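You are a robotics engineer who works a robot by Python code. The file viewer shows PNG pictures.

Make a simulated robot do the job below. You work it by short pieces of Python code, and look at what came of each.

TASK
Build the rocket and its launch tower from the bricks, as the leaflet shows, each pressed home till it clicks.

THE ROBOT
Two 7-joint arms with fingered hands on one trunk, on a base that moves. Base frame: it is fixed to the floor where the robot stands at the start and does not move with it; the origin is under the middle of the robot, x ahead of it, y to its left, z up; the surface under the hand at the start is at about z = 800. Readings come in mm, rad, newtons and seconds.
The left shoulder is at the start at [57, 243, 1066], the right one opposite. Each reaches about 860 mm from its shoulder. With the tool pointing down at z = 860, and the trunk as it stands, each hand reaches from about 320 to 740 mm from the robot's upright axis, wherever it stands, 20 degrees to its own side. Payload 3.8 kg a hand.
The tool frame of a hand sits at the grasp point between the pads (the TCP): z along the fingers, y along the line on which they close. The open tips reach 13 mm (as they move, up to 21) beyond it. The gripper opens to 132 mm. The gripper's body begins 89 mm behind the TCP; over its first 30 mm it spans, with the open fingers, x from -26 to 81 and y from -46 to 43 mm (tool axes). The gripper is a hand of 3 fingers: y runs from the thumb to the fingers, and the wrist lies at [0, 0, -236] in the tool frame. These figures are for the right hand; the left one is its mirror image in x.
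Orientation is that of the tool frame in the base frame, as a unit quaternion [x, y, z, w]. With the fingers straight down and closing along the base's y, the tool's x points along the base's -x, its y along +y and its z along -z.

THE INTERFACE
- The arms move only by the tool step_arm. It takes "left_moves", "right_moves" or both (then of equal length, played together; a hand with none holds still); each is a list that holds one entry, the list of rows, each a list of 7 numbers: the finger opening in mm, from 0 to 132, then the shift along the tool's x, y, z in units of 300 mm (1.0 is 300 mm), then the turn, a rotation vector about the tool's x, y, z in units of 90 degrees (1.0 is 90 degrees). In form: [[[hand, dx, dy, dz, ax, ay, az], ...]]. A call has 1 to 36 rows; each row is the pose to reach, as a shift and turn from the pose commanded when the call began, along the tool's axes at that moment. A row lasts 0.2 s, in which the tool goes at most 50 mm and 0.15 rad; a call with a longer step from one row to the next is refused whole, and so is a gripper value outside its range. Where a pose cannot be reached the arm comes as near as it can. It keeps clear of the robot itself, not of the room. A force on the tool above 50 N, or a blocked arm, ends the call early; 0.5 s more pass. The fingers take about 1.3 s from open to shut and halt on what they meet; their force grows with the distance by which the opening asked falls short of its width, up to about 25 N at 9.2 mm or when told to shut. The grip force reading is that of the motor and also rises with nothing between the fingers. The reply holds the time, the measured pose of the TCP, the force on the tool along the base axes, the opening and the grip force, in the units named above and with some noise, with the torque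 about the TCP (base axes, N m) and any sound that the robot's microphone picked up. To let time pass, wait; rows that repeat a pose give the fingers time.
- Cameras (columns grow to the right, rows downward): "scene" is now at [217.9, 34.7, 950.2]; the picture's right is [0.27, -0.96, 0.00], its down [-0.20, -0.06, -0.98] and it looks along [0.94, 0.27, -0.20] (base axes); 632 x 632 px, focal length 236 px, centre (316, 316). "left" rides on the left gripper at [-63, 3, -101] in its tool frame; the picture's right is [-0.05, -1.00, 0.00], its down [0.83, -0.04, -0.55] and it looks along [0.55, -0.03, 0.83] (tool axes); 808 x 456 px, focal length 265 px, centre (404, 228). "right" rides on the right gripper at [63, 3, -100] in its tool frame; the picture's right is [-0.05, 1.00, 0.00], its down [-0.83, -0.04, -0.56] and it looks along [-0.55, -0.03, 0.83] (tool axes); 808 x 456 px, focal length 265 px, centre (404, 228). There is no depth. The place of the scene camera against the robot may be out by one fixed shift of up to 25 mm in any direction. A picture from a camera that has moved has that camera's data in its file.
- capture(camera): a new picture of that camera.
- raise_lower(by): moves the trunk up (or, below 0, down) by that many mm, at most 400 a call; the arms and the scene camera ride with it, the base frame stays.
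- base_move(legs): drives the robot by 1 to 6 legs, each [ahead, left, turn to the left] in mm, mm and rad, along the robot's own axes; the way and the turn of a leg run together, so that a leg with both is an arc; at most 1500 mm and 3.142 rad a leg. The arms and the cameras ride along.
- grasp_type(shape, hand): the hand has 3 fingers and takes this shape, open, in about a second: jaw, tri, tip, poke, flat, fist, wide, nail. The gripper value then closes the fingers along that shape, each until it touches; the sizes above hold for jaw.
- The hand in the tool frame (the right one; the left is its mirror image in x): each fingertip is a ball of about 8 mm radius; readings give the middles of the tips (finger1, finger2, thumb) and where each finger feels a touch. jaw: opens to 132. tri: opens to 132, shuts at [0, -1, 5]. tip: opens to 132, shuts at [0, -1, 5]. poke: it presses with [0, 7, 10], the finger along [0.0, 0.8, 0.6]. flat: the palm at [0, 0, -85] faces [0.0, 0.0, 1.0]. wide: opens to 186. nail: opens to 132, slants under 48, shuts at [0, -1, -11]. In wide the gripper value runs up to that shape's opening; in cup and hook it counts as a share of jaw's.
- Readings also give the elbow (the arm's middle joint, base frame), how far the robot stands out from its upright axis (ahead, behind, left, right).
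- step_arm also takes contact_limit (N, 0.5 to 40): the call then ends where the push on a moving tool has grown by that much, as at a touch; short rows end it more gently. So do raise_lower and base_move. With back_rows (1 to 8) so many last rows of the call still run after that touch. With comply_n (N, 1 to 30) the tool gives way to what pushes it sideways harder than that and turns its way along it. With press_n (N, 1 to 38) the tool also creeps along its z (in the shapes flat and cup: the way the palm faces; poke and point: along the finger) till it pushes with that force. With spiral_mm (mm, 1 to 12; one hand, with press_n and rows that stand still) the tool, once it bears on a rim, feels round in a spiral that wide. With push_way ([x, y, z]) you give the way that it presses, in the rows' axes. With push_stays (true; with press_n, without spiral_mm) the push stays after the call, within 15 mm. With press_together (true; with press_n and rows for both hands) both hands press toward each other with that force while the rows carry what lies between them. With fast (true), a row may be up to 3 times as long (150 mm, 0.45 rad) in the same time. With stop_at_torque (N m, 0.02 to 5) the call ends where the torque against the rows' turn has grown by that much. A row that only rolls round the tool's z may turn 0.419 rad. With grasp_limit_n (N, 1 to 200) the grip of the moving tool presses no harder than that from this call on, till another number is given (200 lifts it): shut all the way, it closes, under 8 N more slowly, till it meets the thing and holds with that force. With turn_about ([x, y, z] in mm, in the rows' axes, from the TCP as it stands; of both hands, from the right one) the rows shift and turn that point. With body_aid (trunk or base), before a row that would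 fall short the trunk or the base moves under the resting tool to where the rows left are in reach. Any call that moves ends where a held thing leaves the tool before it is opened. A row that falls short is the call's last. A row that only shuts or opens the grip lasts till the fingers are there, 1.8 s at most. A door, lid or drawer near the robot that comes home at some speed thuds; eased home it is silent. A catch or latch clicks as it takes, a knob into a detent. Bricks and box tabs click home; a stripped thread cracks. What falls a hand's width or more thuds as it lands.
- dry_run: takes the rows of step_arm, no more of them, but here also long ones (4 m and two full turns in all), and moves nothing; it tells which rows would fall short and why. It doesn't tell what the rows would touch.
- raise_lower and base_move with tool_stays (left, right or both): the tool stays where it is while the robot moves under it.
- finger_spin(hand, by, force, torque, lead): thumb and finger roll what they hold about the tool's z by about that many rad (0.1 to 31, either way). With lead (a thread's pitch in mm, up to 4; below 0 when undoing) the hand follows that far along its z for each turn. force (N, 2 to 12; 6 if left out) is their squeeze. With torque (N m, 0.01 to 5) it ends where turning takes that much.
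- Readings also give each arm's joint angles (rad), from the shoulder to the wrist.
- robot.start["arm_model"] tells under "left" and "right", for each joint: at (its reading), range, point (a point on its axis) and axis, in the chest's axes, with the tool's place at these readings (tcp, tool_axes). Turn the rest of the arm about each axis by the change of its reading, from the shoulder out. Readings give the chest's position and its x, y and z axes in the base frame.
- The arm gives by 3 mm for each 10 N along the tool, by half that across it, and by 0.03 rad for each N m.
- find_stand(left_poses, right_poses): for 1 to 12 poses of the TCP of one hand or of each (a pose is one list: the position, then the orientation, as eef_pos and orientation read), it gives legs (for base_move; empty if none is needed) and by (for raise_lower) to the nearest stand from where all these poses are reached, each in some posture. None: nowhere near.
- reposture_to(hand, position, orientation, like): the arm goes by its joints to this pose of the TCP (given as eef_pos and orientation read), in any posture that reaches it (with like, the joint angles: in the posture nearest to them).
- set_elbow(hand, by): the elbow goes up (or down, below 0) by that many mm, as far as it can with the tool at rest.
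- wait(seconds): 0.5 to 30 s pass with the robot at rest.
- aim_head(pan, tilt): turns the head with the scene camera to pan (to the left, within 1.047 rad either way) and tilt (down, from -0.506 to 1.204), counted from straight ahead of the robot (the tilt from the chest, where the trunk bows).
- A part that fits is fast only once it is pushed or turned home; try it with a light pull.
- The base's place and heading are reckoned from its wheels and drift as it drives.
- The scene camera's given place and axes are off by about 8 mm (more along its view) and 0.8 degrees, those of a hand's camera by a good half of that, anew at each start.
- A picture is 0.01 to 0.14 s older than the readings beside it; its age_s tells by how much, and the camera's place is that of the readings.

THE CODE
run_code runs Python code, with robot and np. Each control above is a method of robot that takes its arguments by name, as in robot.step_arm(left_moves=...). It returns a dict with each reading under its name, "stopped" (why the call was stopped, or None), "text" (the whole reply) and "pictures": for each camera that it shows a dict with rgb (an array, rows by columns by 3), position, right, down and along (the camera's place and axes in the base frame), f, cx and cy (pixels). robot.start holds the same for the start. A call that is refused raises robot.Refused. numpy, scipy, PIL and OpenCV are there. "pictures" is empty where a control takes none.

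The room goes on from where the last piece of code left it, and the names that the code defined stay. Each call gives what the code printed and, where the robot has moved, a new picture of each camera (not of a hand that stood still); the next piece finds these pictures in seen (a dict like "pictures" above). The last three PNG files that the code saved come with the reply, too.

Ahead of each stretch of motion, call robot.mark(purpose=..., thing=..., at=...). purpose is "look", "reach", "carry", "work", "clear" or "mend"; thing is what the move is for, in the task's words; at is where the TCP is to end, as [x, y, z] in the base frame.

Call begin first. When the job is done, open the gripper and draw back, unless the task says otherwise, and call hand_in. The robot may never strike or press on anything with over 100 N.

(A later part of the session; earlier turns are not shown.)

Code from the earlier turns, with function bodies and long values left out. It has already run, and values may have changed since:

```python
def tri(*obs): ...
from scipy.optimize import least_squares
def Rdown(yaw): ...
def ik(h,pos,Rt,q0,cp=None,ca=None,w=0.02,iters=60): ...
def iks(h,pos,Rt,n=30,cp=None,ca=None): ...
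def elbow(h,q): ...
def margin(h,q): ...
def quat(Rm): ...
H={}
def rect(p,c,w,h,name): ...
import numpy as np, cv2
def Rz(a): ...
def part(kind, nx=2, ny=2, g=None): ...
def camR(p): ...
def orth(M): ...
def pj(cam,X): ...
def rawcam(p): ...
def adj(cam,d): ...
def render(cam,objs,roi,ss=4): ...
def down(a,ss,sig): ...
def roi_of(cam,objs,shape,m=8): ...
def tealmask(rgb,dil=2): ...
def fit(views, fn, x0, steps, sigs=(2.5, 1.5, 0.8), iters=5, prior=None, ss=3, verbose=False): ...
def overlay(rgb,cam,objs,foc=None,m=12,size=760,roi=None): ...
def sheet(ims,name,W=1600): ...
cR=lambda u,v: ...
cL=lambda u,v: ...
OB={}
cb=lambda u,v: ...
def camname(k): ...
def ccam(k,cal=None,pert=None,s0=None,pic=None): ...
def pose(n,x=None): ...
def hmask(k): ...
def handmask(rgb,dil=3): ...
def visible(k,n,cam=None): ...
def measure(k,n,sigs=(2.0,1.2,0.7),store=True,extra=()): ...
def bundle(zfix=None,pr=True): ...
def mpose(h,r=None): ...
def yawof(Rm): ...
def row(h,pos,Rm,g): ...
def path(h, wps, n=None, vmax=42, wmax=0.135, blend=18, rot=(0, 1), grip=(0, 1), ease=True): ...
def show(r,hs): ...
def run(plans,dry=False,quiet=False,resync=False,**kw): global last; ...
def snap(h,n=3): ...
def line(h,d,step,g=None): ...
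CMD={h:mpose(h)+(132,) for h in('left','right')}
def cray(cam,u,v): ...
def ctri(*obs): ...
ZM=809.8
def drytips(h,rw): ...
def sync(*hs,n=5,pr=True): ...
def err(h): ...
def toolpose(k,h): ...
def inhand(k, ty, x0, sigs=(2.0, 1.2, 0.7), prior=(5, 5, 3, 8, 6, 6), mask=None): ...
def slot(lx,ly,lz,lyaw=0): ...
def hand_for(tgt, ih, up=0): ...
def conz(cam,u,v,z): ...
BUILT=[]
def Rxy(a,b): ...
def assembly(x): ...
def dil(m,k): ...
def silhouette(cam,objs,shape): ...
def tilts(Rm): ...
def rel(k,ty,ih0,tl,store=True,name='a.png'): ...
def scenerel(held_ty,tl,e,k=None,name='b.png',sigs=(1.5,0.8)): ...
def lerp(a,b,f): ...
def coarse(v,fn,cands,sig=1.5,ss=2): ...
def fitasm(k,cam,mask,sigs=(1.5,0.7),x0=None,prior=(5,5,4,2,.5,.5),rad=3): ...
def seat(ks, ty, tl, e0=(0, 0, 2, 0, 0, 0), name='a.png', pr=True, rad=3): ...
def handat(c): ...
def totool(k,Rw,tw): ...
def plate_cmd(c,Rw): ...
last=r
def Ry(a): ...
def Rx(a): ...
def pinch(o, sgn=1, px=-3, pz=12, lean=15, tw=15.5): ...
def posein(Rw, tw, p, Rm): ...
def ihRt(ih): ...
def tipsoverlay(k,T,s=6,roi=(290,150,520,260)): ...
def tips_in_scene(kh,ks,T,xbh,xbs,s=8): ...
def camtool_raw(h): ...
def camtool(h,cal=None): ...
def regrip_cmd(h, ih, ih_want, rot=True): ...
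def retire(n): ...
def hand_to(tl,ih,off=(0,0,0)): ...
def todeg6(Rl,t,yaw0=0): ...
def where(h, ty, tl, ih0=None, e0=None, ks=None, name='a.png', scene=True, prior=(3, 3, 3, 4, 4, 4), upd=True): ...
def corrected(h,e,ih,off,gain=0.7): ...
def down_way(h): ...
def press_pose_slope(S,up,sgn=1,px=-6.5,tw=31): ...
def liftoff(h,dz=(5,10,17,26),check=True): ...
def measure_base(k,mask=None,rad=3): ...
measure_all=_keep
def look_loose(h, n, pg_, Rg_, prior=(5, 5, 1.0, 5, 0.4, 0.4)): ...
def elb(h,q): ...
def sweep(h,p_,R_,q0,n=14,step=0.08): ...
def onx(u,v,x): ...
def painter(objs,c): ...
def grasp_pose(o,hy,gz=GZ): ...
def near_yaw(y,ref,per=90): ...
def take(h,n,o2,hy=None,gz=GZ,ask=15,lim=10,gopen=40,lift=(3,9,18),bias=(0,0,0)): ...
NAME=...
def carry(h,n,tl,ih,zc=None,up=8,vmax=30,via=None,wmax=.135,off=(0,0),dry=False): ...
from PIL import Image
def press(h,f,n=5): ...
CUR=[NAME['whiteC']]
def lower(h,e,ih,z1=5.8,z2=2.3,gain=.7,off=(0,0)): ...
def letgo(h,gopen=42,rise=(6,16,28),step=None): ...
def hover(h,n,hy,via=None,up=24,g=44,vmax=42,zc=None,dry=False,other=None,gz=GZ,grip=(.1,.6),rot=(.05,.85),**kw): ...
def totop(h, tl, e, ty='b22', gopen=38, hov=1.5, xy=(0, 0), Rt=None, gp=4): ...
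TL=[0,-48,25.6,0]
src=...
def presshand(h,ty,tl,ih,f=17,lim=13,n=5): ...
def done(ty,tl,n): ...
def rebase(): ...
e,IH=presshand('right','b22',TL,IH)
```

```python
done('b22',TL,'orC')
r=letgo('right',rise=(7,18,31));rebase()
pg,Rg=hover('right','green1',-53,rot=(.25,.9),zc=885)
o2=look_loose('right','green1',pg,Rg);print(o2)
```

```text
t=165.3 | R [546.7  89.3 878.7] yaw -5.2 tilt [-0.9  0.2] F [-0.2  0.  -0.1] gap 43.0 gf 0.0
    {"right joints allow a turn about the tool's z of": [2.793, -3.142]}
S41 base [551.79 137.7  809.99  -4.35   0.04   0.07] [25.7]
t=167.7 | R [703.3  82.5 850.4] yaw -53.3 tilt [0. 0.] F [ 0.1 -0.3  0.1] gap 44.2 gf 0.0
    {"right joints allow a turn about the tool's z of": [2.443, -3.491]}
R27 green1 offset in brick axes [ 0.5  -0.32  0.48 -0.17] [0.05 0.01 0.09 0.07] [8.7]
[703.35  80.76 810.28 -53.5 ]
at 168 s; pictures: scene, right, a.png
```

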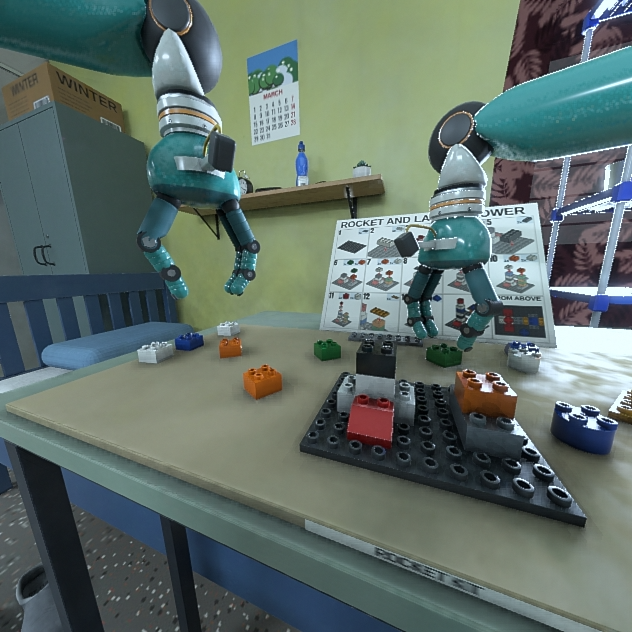

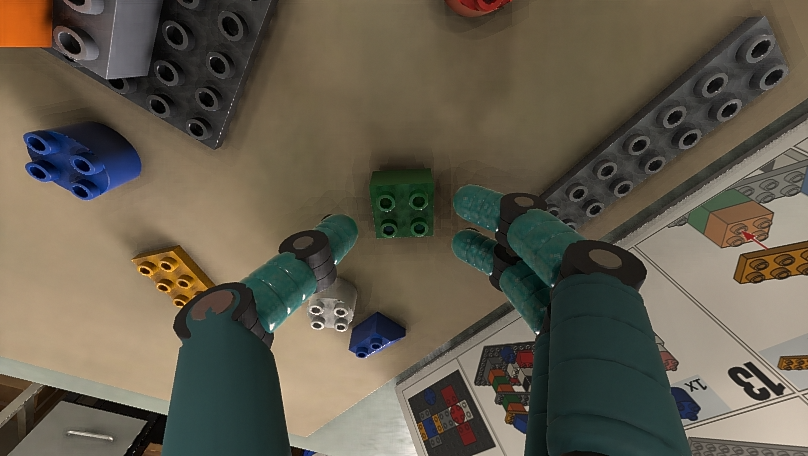

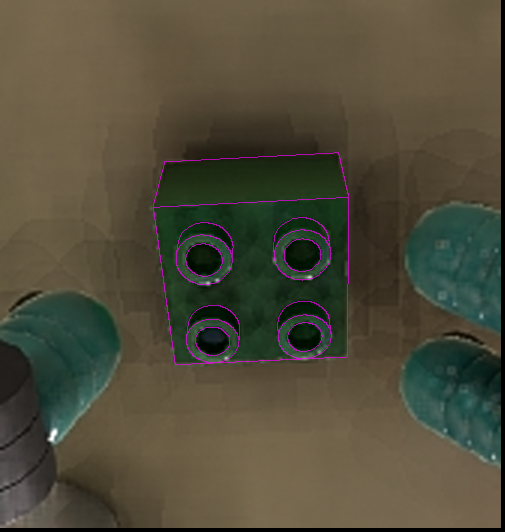

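```python
def good(h,ih,lo=15,hi=31): return abs(ih[0])<2.6 and abs(ih[1])<2.5 and -18.5<ih[2]<-13.5 and abs(ih[4])<3 and abs(ih[5])<3.5 and lo<last[h+'_finger_gap']<hi
IH=take('right','green1',o2)
if good('right',IH):
    TL=[0,-48,44.8,0]
    r=carry('right','green1',TL,IH,up=8.5,off=(-0.3,-1))
    e,IH=where('right','b22',TL,ih0=IH,prior=(1.5,1.5,1.5,3,3,3),upd=False)
```

```text
t=169.9 | R [704.2  81.5 826.8] yaw -53.2 tilt [0. 0.] F [ 0.   0.4 -1.2] gap 29.5 gf 9.8
    {'left_mean force': [0.43, 0.08, -0.25], 'right_mean force': [0.05, 0.13, 0.14], 'right_touch': [[11.0, 16.4, 5.0], [-11.6, 15.8, 3.7], [-0.3, -15.4, 3.1]], "right joints allow a turn about the tool's z of": [2.443, -3.491]}
t=170.8 | R [702.8  81.1 845.6] yaw -53.2 tilt [0. 0.] F [-0.4 -0.3 -0.1] gap 29.5 gf 9.8
    {'right_touch': [[11.0, 15.9, 5.3], [-12.0, 15.4, 5.1], [-0.8, -15.9, 3.3]], "right joints allow a turn about the tool's z of": [2.443, -3.491]}
[[12.4, 21.2, 5.2], [-12.1, 22.1, 4.9], [0.2, -23.5, 2.8]]
inhand [ -0.26   0.03 -15.75   0.49  -0.27   0.58] [0.07 0.05 0.08 0.08 0.14 0.1 ] [11.4]
t=173.0 | R [547.1  87.3 878.4] yaw -4.7 tilt [0.4 0.2] F [0.9 0.  0.5] gap 29.5 gf 10.2
    {'right_touch': [[11.0, 16.2, 5.7], [-12.2, 16.2, 5.1], [0.7, -15.0, 2.2]], "right joints allow a turn about the tool's z of": [2.793, -3.142]}
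   R29 base [551.91 137.25 809.79  -4.43  -0.05   0.23] [16.2]
   S42 base [552.01 137.73 809.8   -4.29   0.12   0.02] [23.8]
  start [ 0.07 -0.28  7.69  0.09 -0.17 -0.05] 
brick-seat [-0.17 -0.18  7.8   0.1  -0.04  0.33] +- [0.04 0.04 0.03 0.08 0.1  0.08] [16.2 44.5]
  inhand [ -0.41  -0.13 -15.68   0.44  -0.39   1.04]
at 173 s; pictures: scene, right, a.png
```

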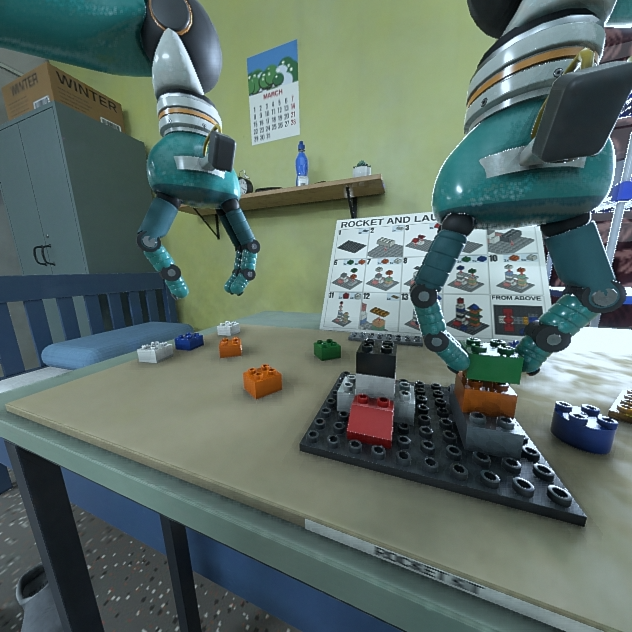

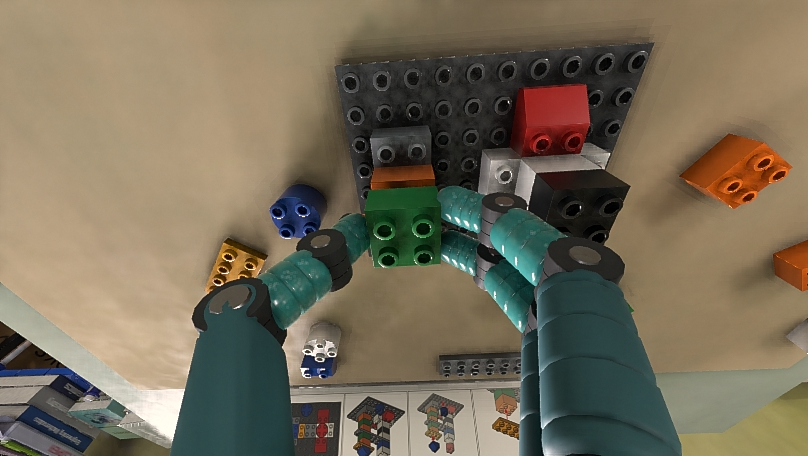

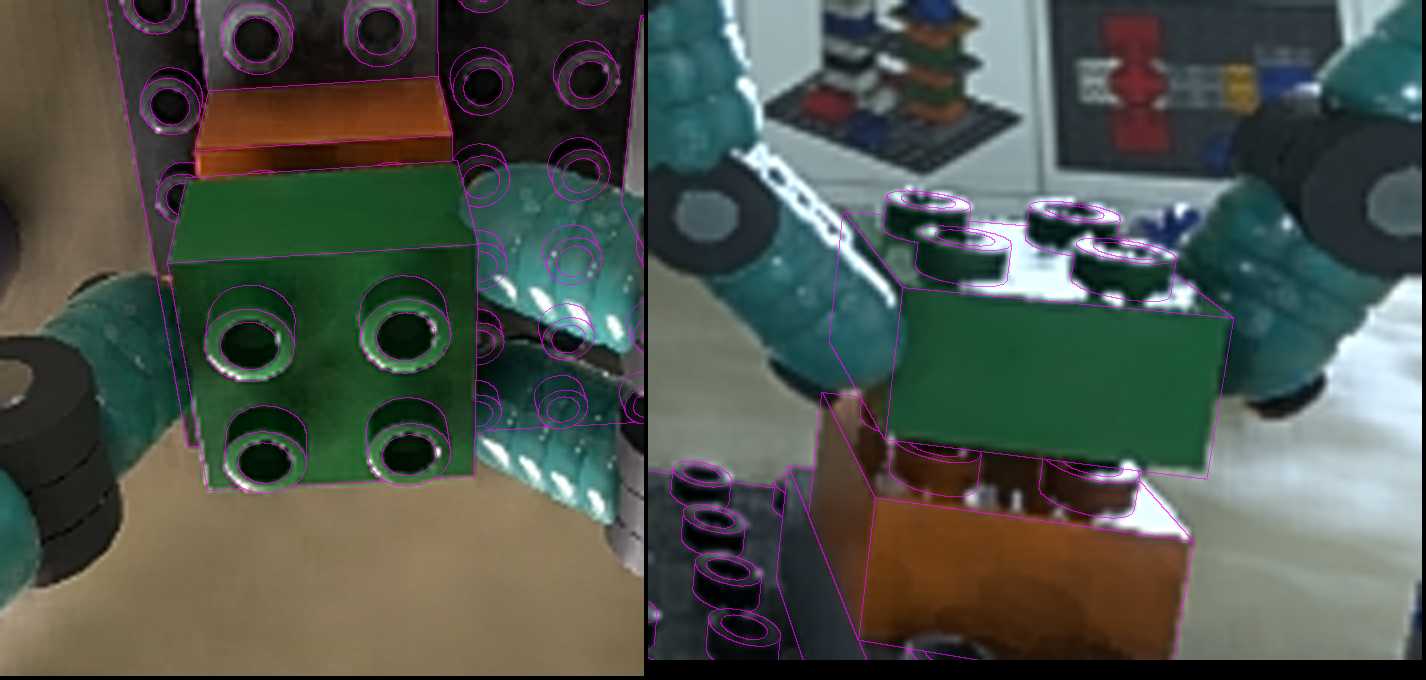

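```python
def centred(e,t=.8): return np.hypot(e[0],e[1])<t and abs(e[3])<1.5 and e[2]<4.3
r=lower('right',e,IH,z1=6,z2=2.5,off=(0.1,0.1))
e,IH=where('right','b22',TL,ih0=IH,prior=(1.5,1.5,1.5,3,3,3),upd=False)
if centred(e): e,IH=presshand('right','b22',TL,IH)
```

```text
t=173.9 | R [549.2  89.2 873.8] yaw -4.8 tilt [0.8 0.3] F [-0.1 -0.4  3.7] gap 29.6 gf 9.7
    {'right_touch': [[10.7, 15.1, 5.0], [-11.7, 16.0, 5.6], [-0.3, -16.4, 2.8]], "right joints allow a turn about the tool's z of": [2.793, -3.142]}
   R30 base [551.59 137.15 809.32  -4.42  -0.08   0.32] [16.]
   S43 base [551.89 137.79 809.85  -4.23   0.16   0.  ] [22.9]
  start [ 1.03  0.23  4.18  0.08  0.18 -0.11] 
brick-seat [0.66 0.33 4.4  0.12 0.29 0.34] +- [0.04 0.04 0.03 0.07 0.1  0.08] [16.9 42.9]
  inhand [ -0.6   -0.17 -15.1    0.49  -0.29   1.58]
at 174 s; pictures: scene, right, a.png
```

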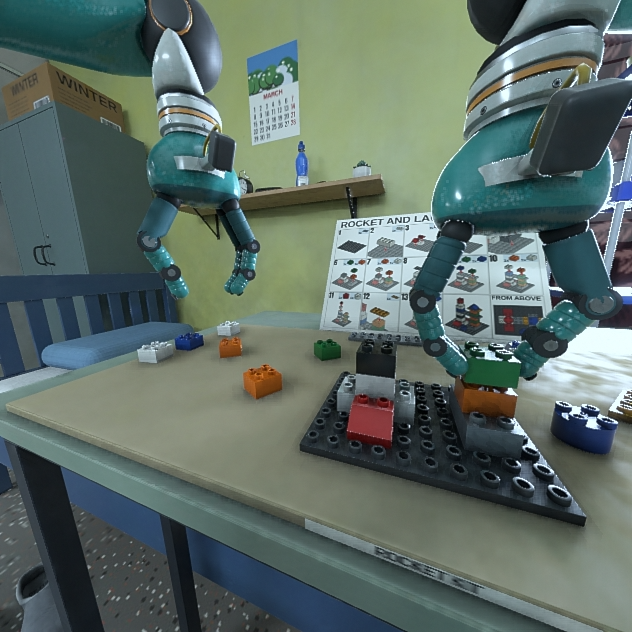

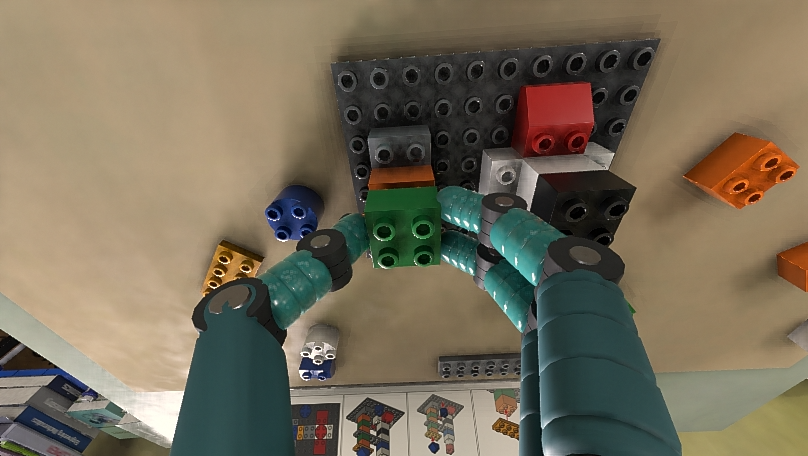

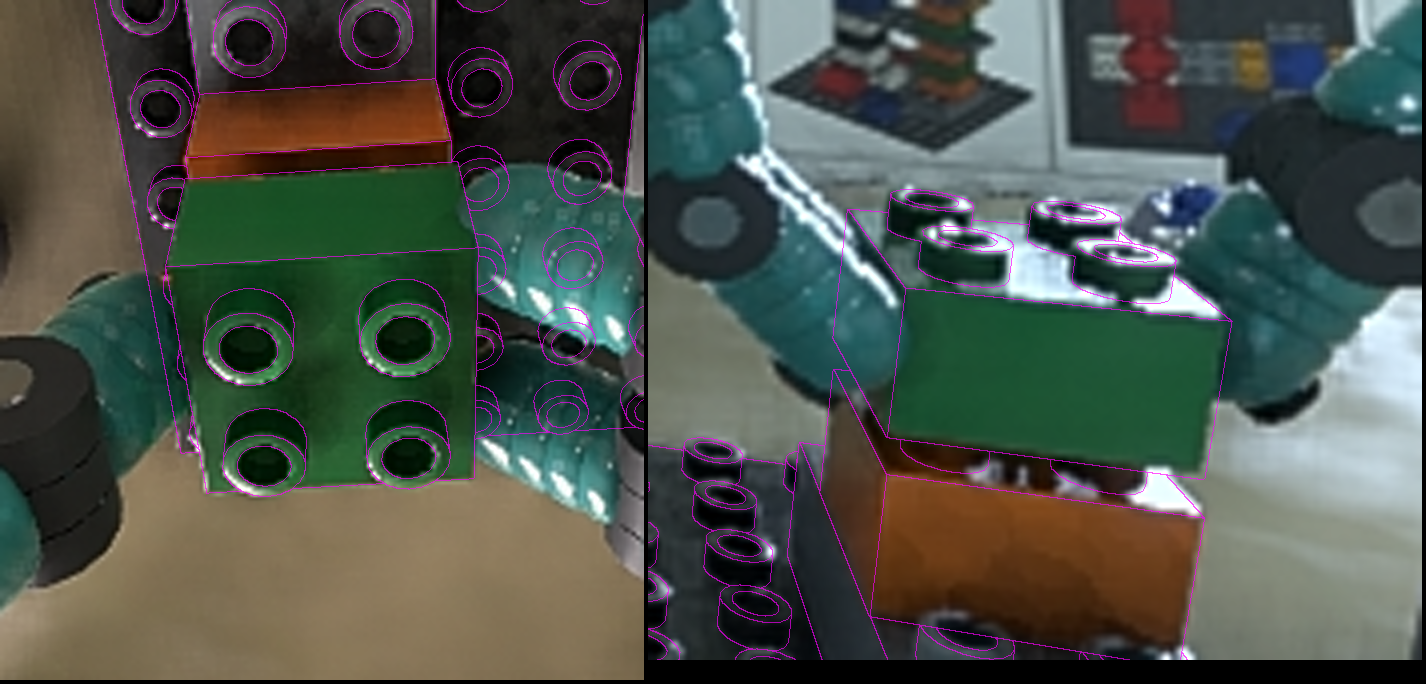

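```python
p0,R0,g=CMD['right'];B=Rz(OB['base']['x'][3]);d=B@[-0.85,-0.3,0]
r=run({'right':[(p0+d+[0,0,1.6],R0,g),(p0+d,R0,g)]})
e,IH=where('right','b22',TL,ih0=IH,prior=(1.5,1.5,1.5,3,3,3),upd=False)
if centred(e): e,IH=presshand('right','b22',TL,IH)
```

```text
t=174.6 | R [547.5  89.4 873.6] yaw -4.8 tilt [0.8 0.3] F [ 0.3 -1.   1.7] gap 29.5 gf 9.9
    {'right_touch': [[11.3, 14.8, 4.9], [-11.9, 15.5, 5.1], [0.4, -16.5, 2.5]], "right joints allow a turn about the tool's z of": [2.793, -3.142]}
   R31 base [550.52 136.58 809.92  -4.36  -0.12   0.46] [15.3]
   S44 base [552.15 137.82 809.81  -4.26   0.13   0.02] [23.]
  start [-2.55 -0.19  5.63 -0.21 -0.18  1.52] 
brick-seat [-0.4  -0.04  3.73 -0.1   0.24 -0.07] +- [0.04 0.04 0.03 0.07 0.1  0.07] [15.3 43.5]
  inhand [ -0.49  -0.19 -15.36   0.3   -0.32   1.16]
t=175.8 | R [547.3  89.1 867.9] yaw -4.8 tilt [1.  0.4] F [ 0.  -0.3 14.6] gap 29.9 gf 13.0
    {'left_mean force': [0.0, -0.02, -0.1], 'right_mean force': [-0.26, -0.29, 10.08], 'right_touch': [[10.7, 15.2, 3.1], [-12.5, 15.0, 4.1], [0.2, -16.5, 2.7]], "right joints allow a turn about the tool's z of": [2.793, -3.142], 'heard': 'click'}
sync right shift [-0.05 -0.43 -6.03] [-2.5  3.8 -0.8] | meas-cmd [0.05 0.43 6.03] [ 2.5 -3.8  0.8]
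   R32 base [551.16 136.35 809.24  -4.35  -0.18   0.45] [15.]
   S45 base [552.12 137.93 809.75  -4.14   0.21   0.01] [23.2]
  start [ 0.55  0.06 -0.46  0.24  0.63 -0.88] 
brick-seat [-0.27  0.06  0.36  0.09  0.46 -0.36] +- [0.03 0.04 0.03 0.08 0.1  0.08] [16.2 42.1]
  inhand [ -0.48  -0.33 -13.51   0.44  -0.27   1.09]
at 176 s; pictures: scene, right, a.png
```

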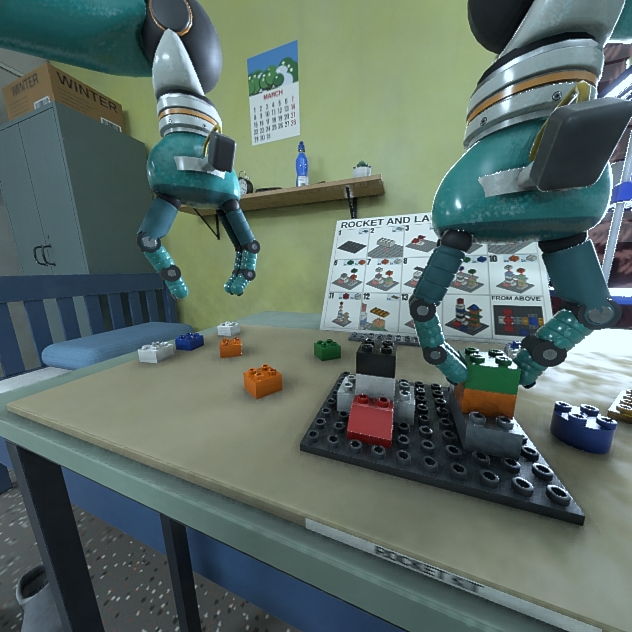

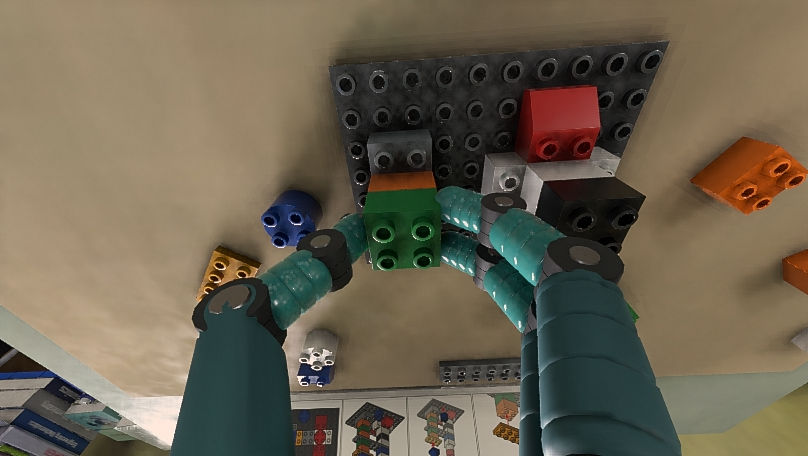

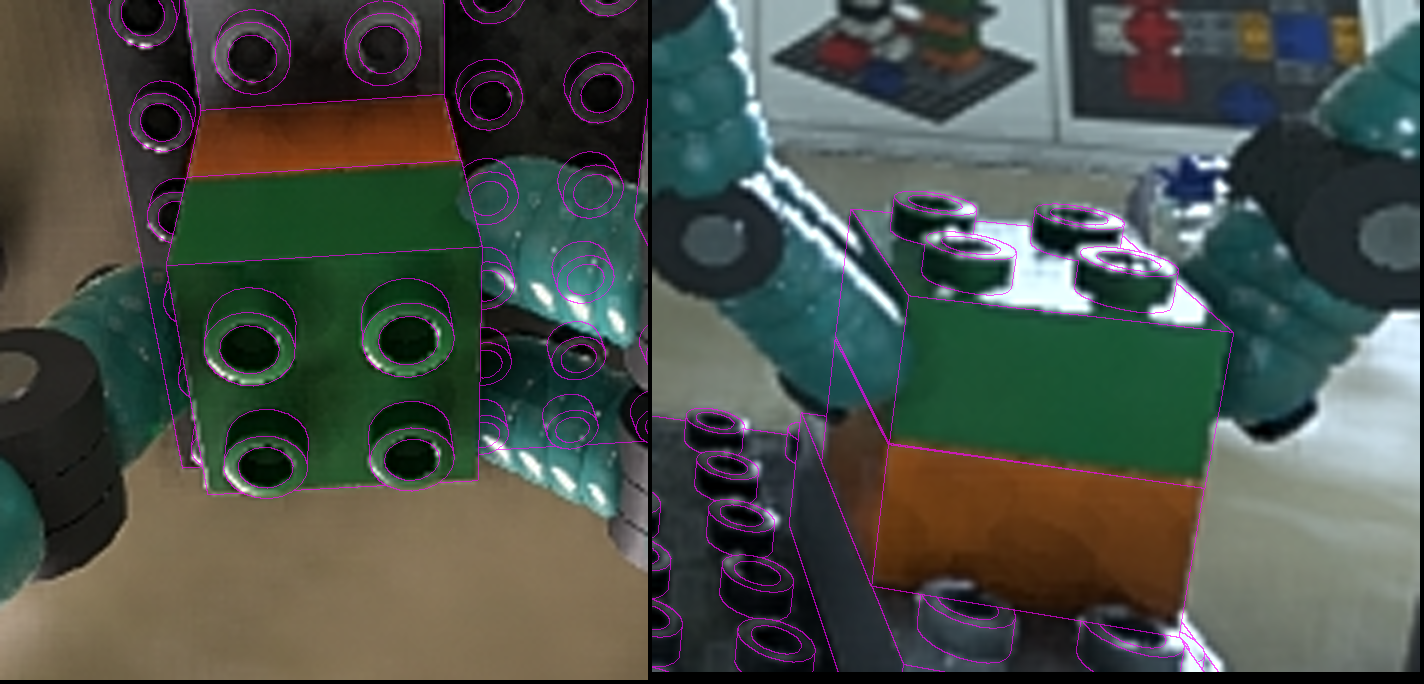

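```python
done('b22',TL,'green1')
r=letgo('right',rise=(7,20,38));rebase()
cam=ccam('R27')
def pix2z(cam,u,v,z):
    d=cam[0]@np.array([(u-cam[3])/cam[2],(v-cam[4])/cam[2],1.]);return cam[1]+d*(z-cam[1][2])/d[2]
print(len(cam),cam[2:])
for uv in [(397,378),(620,243),(808,112)]:
    print(uv,pix2z(cam,*uv,ZM-3),pix2z(cam,*uv,ZM-6))
Image.fromarray(H['R27']['rgb']).resize((1616,912)).save('a.png')
measure_all('R27',['long','redround','yellow','blueround','whiteround','blueslope'])
```

```text
t=177.3 | R [547.1  88.8 903.6] yaw -4.7 tilt [0.9 0.3] F [-0.3  0.5 -0.3] gap 41.6 gf 0.1
    {"right joints allow a turn about the tool's z of": [2.793, -3.142]}
S46 base [552.03 136.7  809.87  -4.45  -0.04  -0.04] [25.]
5 (265.4, 404.0, 228.0)
(397, 378) [814.01 -96.47 806.8 ] [ 817.15 -101.51  803.8 ]
(620, 243) [843.89 130.43 806.8 ] [847.65 130.23 803.8 ]
(808, 112) [846.21 228.6  806.8 ] [850.03 230.48 803.8 ]
R27 blueround [ 0.6 -0.2  0.3]; whiteround [1.1 0.4 0.3]; blueslope [ 1.2  0.1 -1.7]
at 177 s; pictures: scene, right, a.png
```

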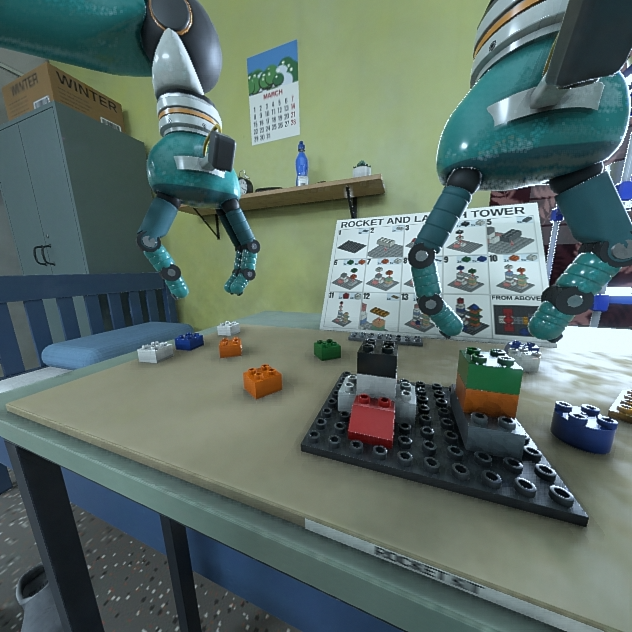

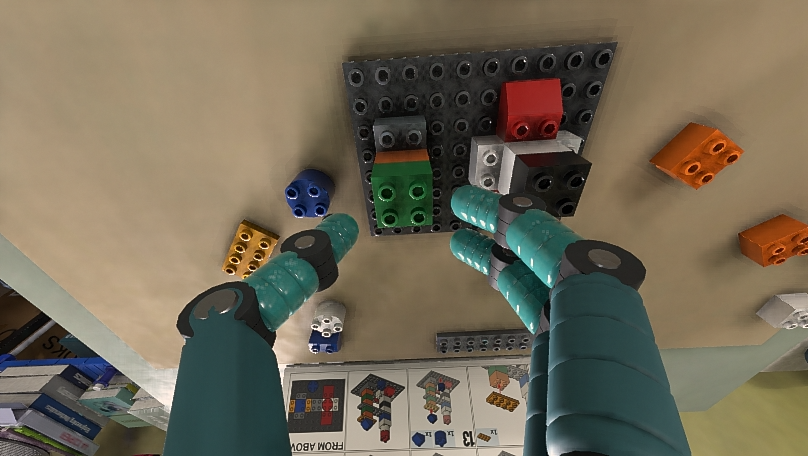

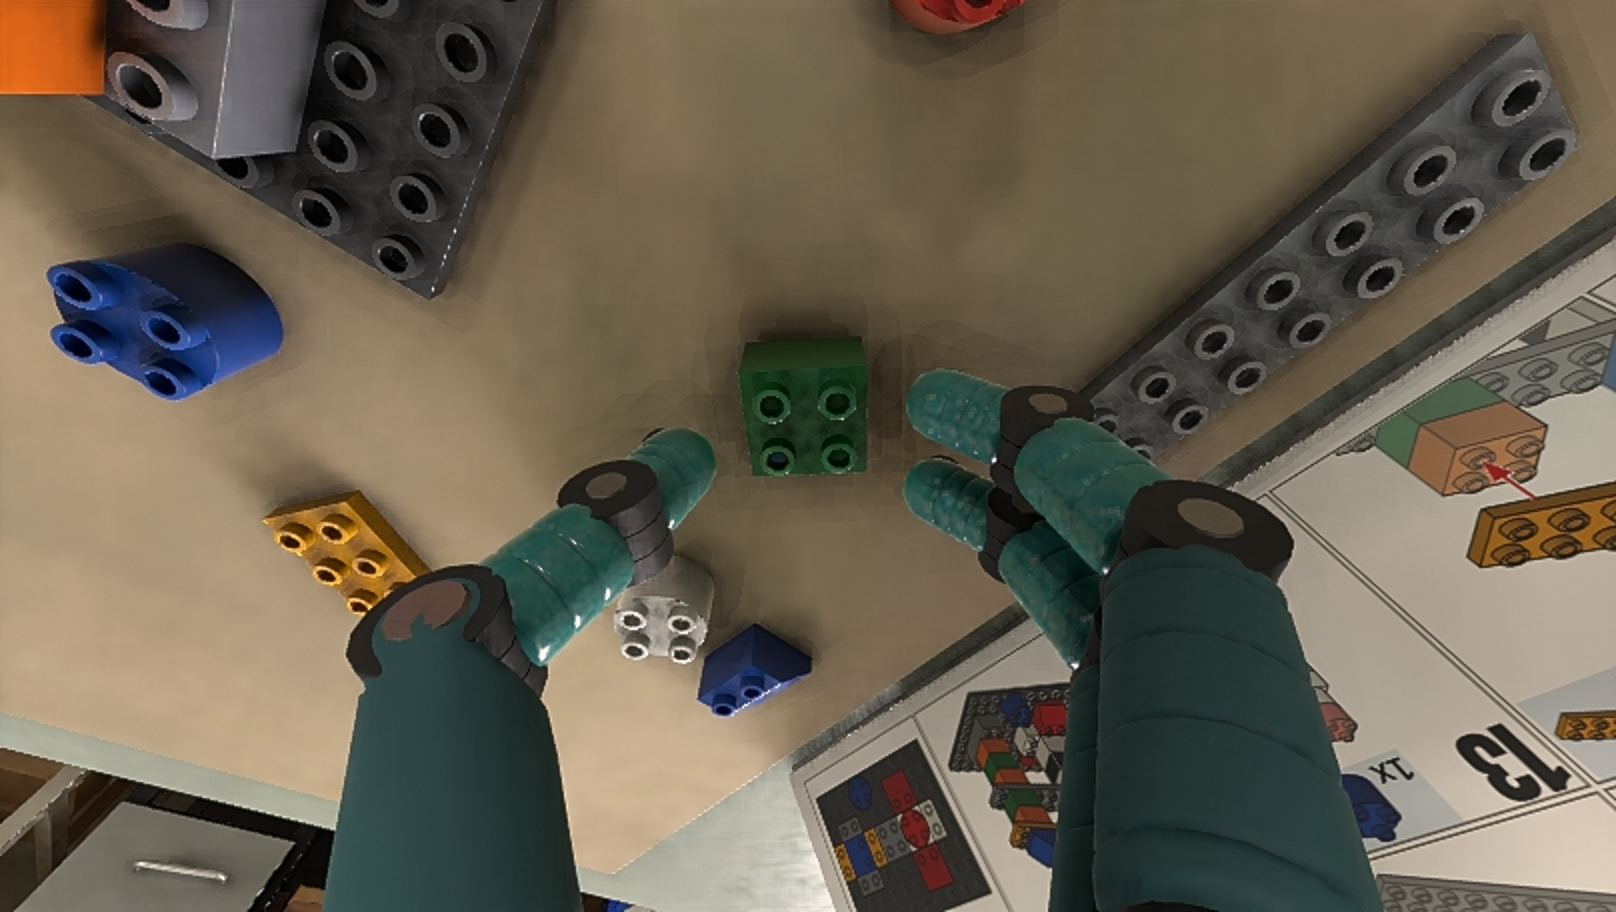

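```python
rgb=H['S41']['rgb'];cam=ccam('S41')
c=lambda u,v:cv2.resize(rgb[v-20:v+20,u-20:u+20],None,fx=10,fy=10,interpolation=cv2.INTER_CUBIC)
sheet([c(338,220),c(538,204),c(319,332),c(556,348)],'a.png',1700)
obs=np.array([[338,220],[538,204],[319,332],[556,348]],float)
def corners(x):
    x0,y0,yaw,lean,w,hh=x;u=Rz(yaw)@[0,-1,0];v=Rz(yaw)@[np.sin(np.radians(lean)),0,np.cos(np.radians(lean))];b=np.array([x0,y0,807.])
    return np.array([b+v*hh,b+v*hh+u*w,b,b+u*w])
s=least_squares(lambda x:(pj(cam,corners(x))-obs).ravel(),[850,300,0,20,420,297]);print(s.x,s.fun,corners(s.x))
```

```text
[840.39 296.56  -4.43  29.15 406.29 289.68] [-1.08  0.7  -0.52 -0.61  1.12 -1.34  0.3   1.05] [[ 981.07  285.67 1059.99]
 [ 949.71 -119.41 1059.99]
 [ 840.39  296.56  807.  ]
 [ 809.03 -108.52  807.  ]]
at 177 s; pictures: a.png
```

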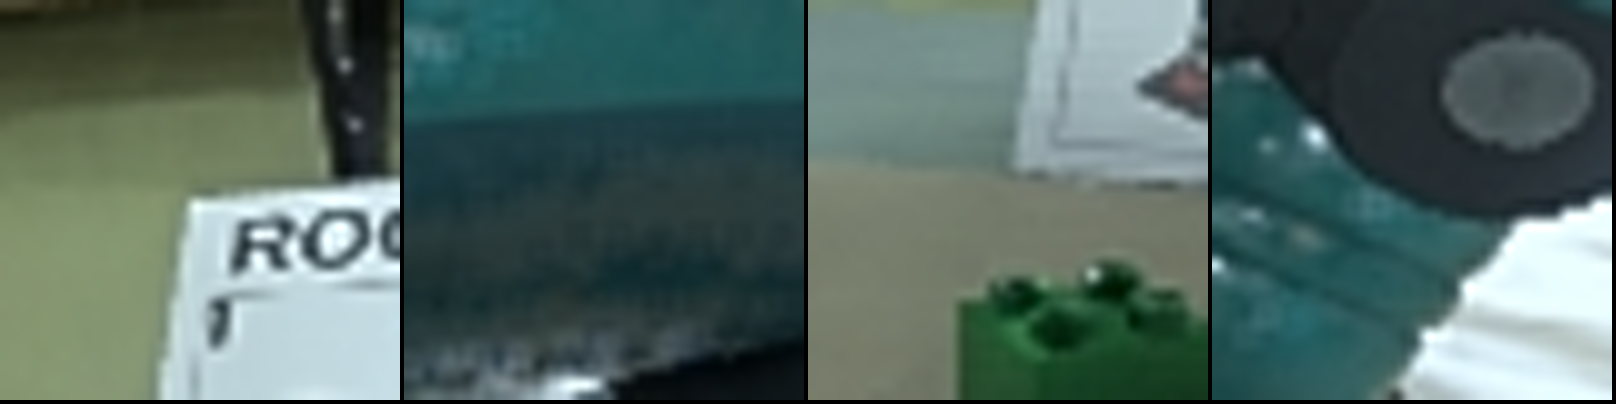

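```python
ol=OB['long']['x'];gl=ol[:3]+Rz(ol[3])@[4,0,0]
robot.mark(purpose='reach',thing=NAME['long'],at=(gl+[0,0,13]).tolist())
r=robot.grasp_type(shape='nail',hand='right');last=r;print(r['text'][:700])
CMD['right']=(CMD['right'][0],CMD['right'][1],r['right_finger_gap']);sync('right')
p0=CMD['right'][0]
plR=path('right',([p0+[40,5,4],gl+[-40,-10,75],gl+[0,0,42]],Rdown(ol[3]),43),vmax=42,blend=18,rot=(.12,.92),grip=(0,.55))
OB['orB']['x'][3]=235.08
pg,Rg=grasp_pose(OB['orB']['x'],235.08)
plL=path('left',([pg+[3,10,50],pg+[0,0,24]],Rg,44),n=len(plR),blend=14)
print(len(plR));rr=run({'right':plR,'left':plL},dry=True)
```

```text
clock: 178.2
left_eef_pos: [589.8, 365.6, 923.8]
left_orientation: [0.887, 0.462, -0.001, 0.0]
left_ft_force: [0.8, 0.0, 0.7]
left_moment: [0.0, 0.02, 0.02]
left_finger_gap: 41.7
left_grasp_force: 0.1
left_shape: tip
left_fingertips: [[-12.0, 29.6, 6.1], [11.5, 30.2, 6.5], [0.1, -31.0, 4.8]]
left_joint angles: [2.201, 1.461, -1.553, 2.094, 1.861, -1.456, 0.469]
left_elbow: [426.3, 614.5, 1184.4]
right_eef_pos: [546.9, 88.8, 903.1]
right_orientation: [0.041, 0.999, 0.003, 0.008]
right_ft_force: [-0.1, 0.0, -0.7]
right_moment: [0.03, 0.02, -0.02]
right_finger_gap: 131.1
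right_grasp_force: 0.0
right_shape: nail
right_fingertips: [[12.0, 72.2, 5.2], [-11.5, 71.6, 5.8], [0.1, -73.5, 4.8]]
right_j
sync right shift [ 0.08 -0.07  0.06] [ 0.   0.3 -0.6] | meas-cmd [-0.43  0.2  -1.36] [ 0.6 -2.   3.4]
15
DRY every row is in reach
left fingertips at the last pose, as now bent (base frame): [[590.0, 266.0, 845.0], [604.0, 286.0, 844.0], [547.0, 311.0, 845.0]]
right fingertips at the last pose, as now bent (base frame): [[715.0, 158.0, 847.0], [716.0, 182.0, 846.0], [860.0, 160.0, 847.0]]
at 178 s; pictures: scene, right
```

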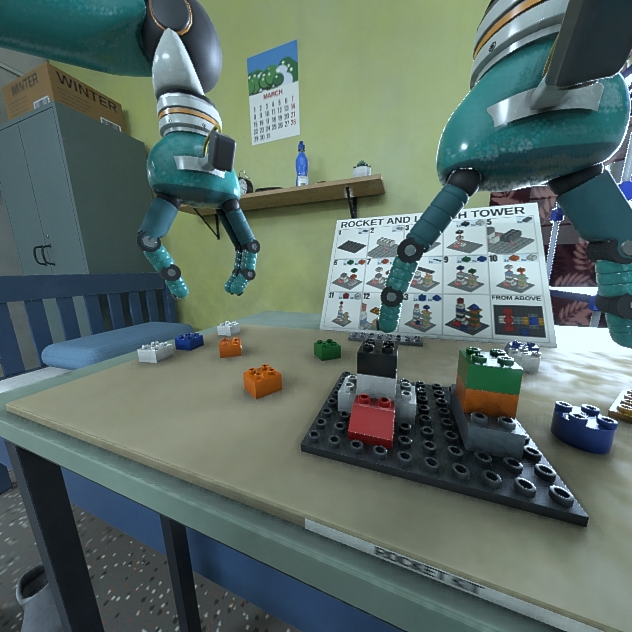

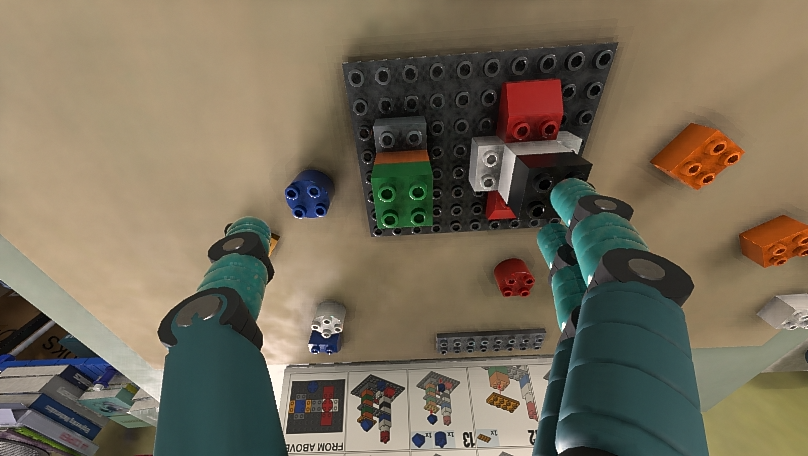

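```python
robot.mark(purpose='reach',thing=NAME['orB'],at=pg.tolist());CUR[0]=NAME['orB']
r=run({'right':plR,'left':plL},grasp_limit_n=200)
print(last['right_fingertips'],last['left_fingertips'])
o2=look_loose('left','orB',pg,Rg);print(o2)
```

```text
t=181.7 | R [787.2 164.8 852. ] yaw 86.3 tilt [-0.3  0.2] F [-0.1 -0.3 -0.1] gap 41.0 gf 0.1 | L [572.4 291.8 851. ] yaw -125.0 tilt [-0.1 -0.1] F [-0.5  0.1  0.1] gap 41.7 gf 0.0
    {"left joints allow a turn about the tool's z of": [3.665, -2.269], "right joints allow a turn about the tool's z of": [5.236, -0.524]}
[[11.3, 29.1, -11.2], [-11.7, 29.8, -11.6], [-0.5, -30.1, -11.8]] [[-12.0, 29.6, 6.1], [11.5, 30.2, 6.5], [0.1, -31.0, 4.8]]
L47 orB offset in brick axes [ 1.65  0.02 -0.62 -0.07] [0.06 0.02 0.13 0.09] [12.7]
[570.87 291.62 809.17 235.01]
at 182 s; pictures: scene, right, left, a.png
```

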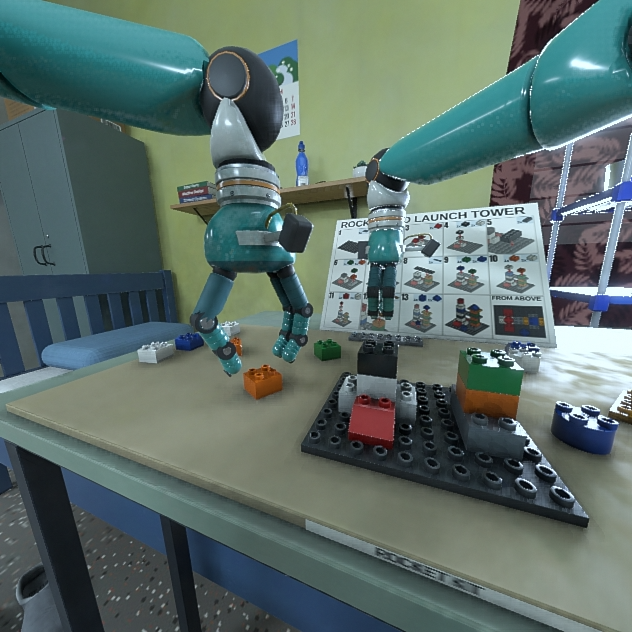

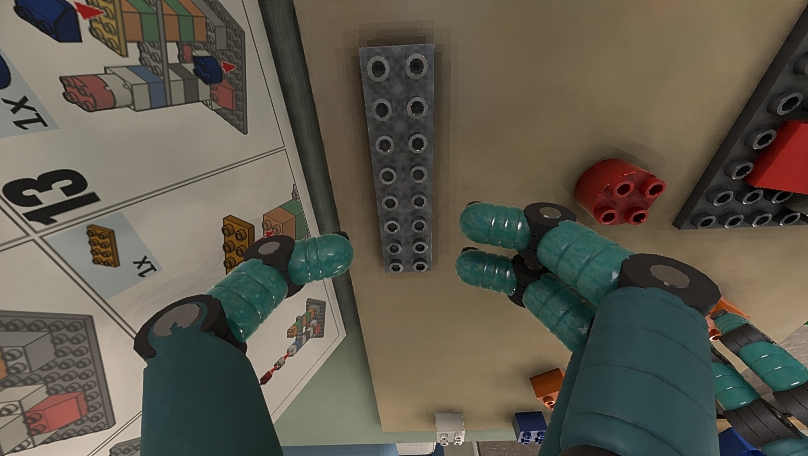

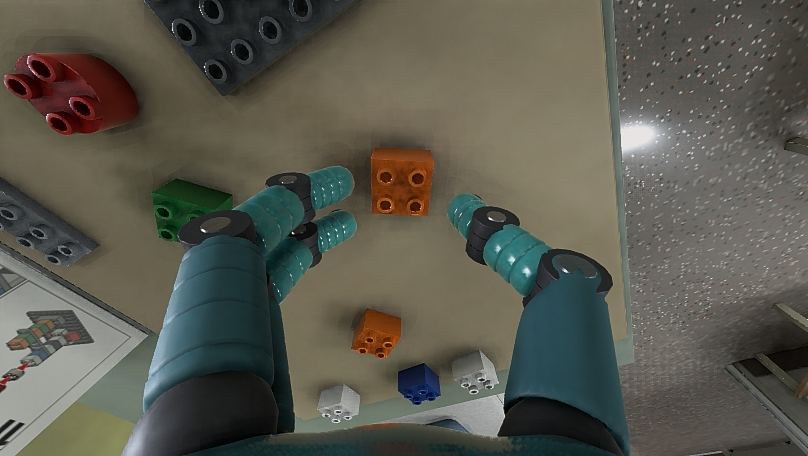

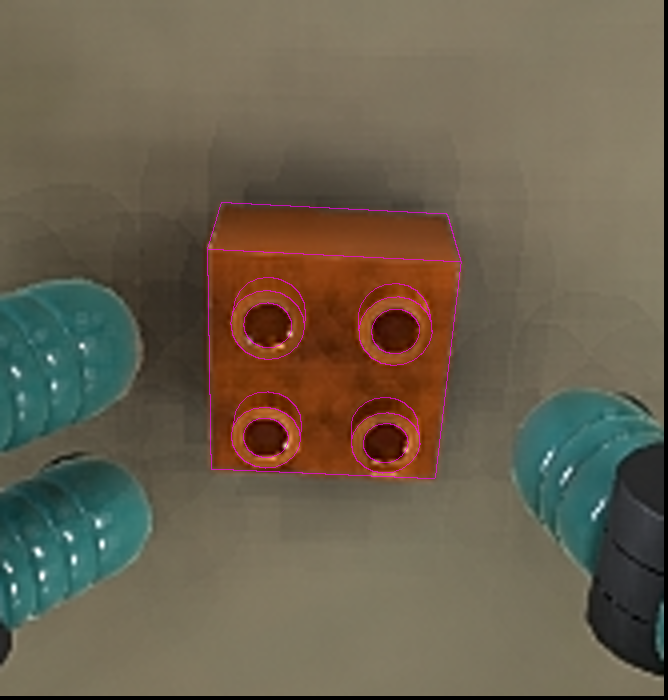

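```python
IH=take('left','orB',o2,gz=17.2)
```

```text
t=183.6 | L [572.4 291.  826.1] yaw -125.0 tilt [-0.1 -0.1] F [ 0.4  0.7 -0.3] gap 27.1 gf 10.2
    {'left_mean force': [-0.09, -0.13, -0.13], 'left_touch': [[-12.5, 16.1, 5.0], [11.0, 15.8, 5.0], [-0.5, -16.5, 3.4]], 'right_mean force': [-0.34, 0.02, 0.41], "left joints allow a turn about the tool's z of": [3.665, -2.269]}
t=184.5 | L [573.2 292.  844.9] yaw -125.0 tilt [-0.  -0.2] F [-0.9  0.6  0.7] gap 27.1 gf 10.1
    {'left_touch': [[-12.4, 16.4, 5.2], [11.0, 15.8, 5.2], [-0.2, -15.1, 4.3]], "left joints allow a turn about the tool's z of": [3.665, -2.269]}
[[-11.7, 22.1, 5.7], [11.6, 21.9, 5.0], [-0.2, -22.0, 3.6]]
inhand [ -0.67  -0.83 -16.7    0.33  -0.69   0.4 ] [0.07 0.07 0.1  0.1  0.19 0.11] [12.2]
at 185 s; pictures: scene, left, a.png
```

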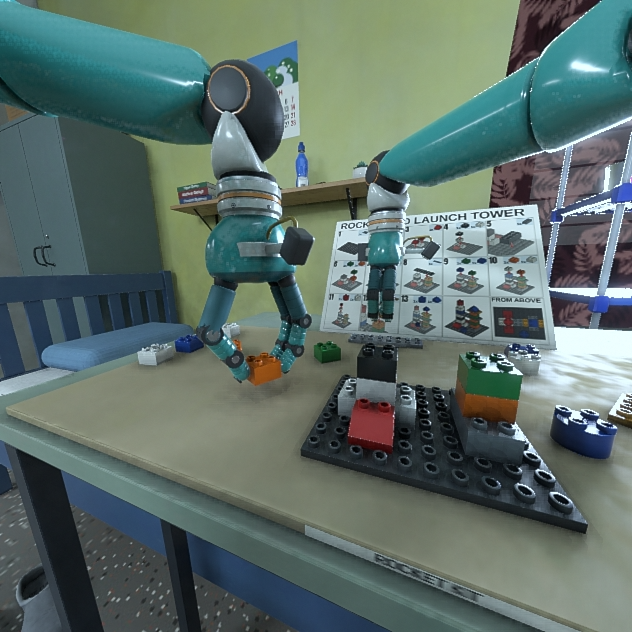

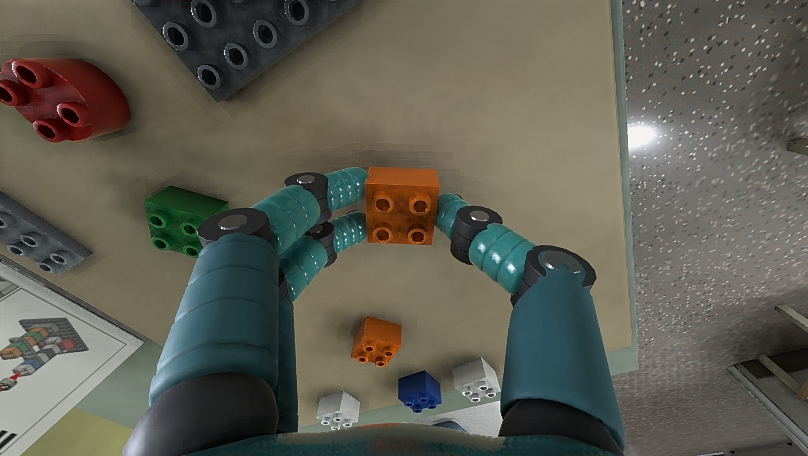

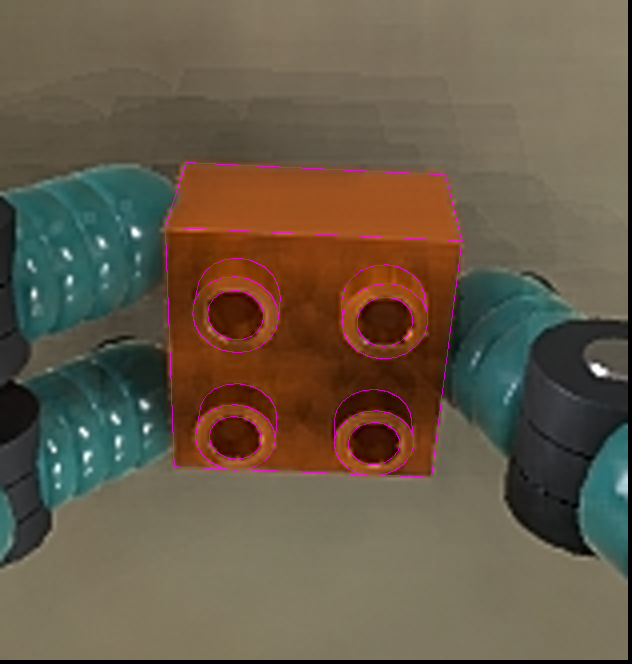

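```python
TL=[0,-48,64.0,180]
r=carry('left','orB',TL,IH,up=8.5,off=(0,0.5),via=[[571,284,882],[564,235,911],[549,97,911]])
print(err('left'))
e,IH=where('left','b22',TL,ih0=IH,prior=(1.5,1.5,1.5,3,3,3),upd=False)
```

```text
t=187.2 | L [549.7  89.1 900.7] yaw 175.4 tilt [-0.4 -0.8] F [0.1 0.8 0. ] gap 27.1 gf 9.8
    {'left_touch': [[-12.3, 15.9, 4.9], [10.8, 15.7, 4.9], [-0.5, -16.1, 4.3]], "left joints allow a turn about the tool's z of": [2.967, -3.491]}
(array([1.95, 0.34, 1.7 ]), array([-0., -0.,  0.]))
   L49 base [552.78 137.67 809.56  -4.31  -0.15   0.38] [16.]
   S47 base [552.   136.79 809.89  -4.36   0.03  -0.01] [25.5]
  start [-0.55  2.82 11.42 -0.08  0.46  0.14] 
brick-seat [-0.81  2.79 11.55 -0.03  0.36  0.58] +- [0.04 0.05 0.04 0.08 0.13 0.09] [20.6 41.3]
  inhand [ -0.06  -0.81 -15.77   0.34  -1.08  -0.46]
at 187 s; pictures: scene, left, a.png
```

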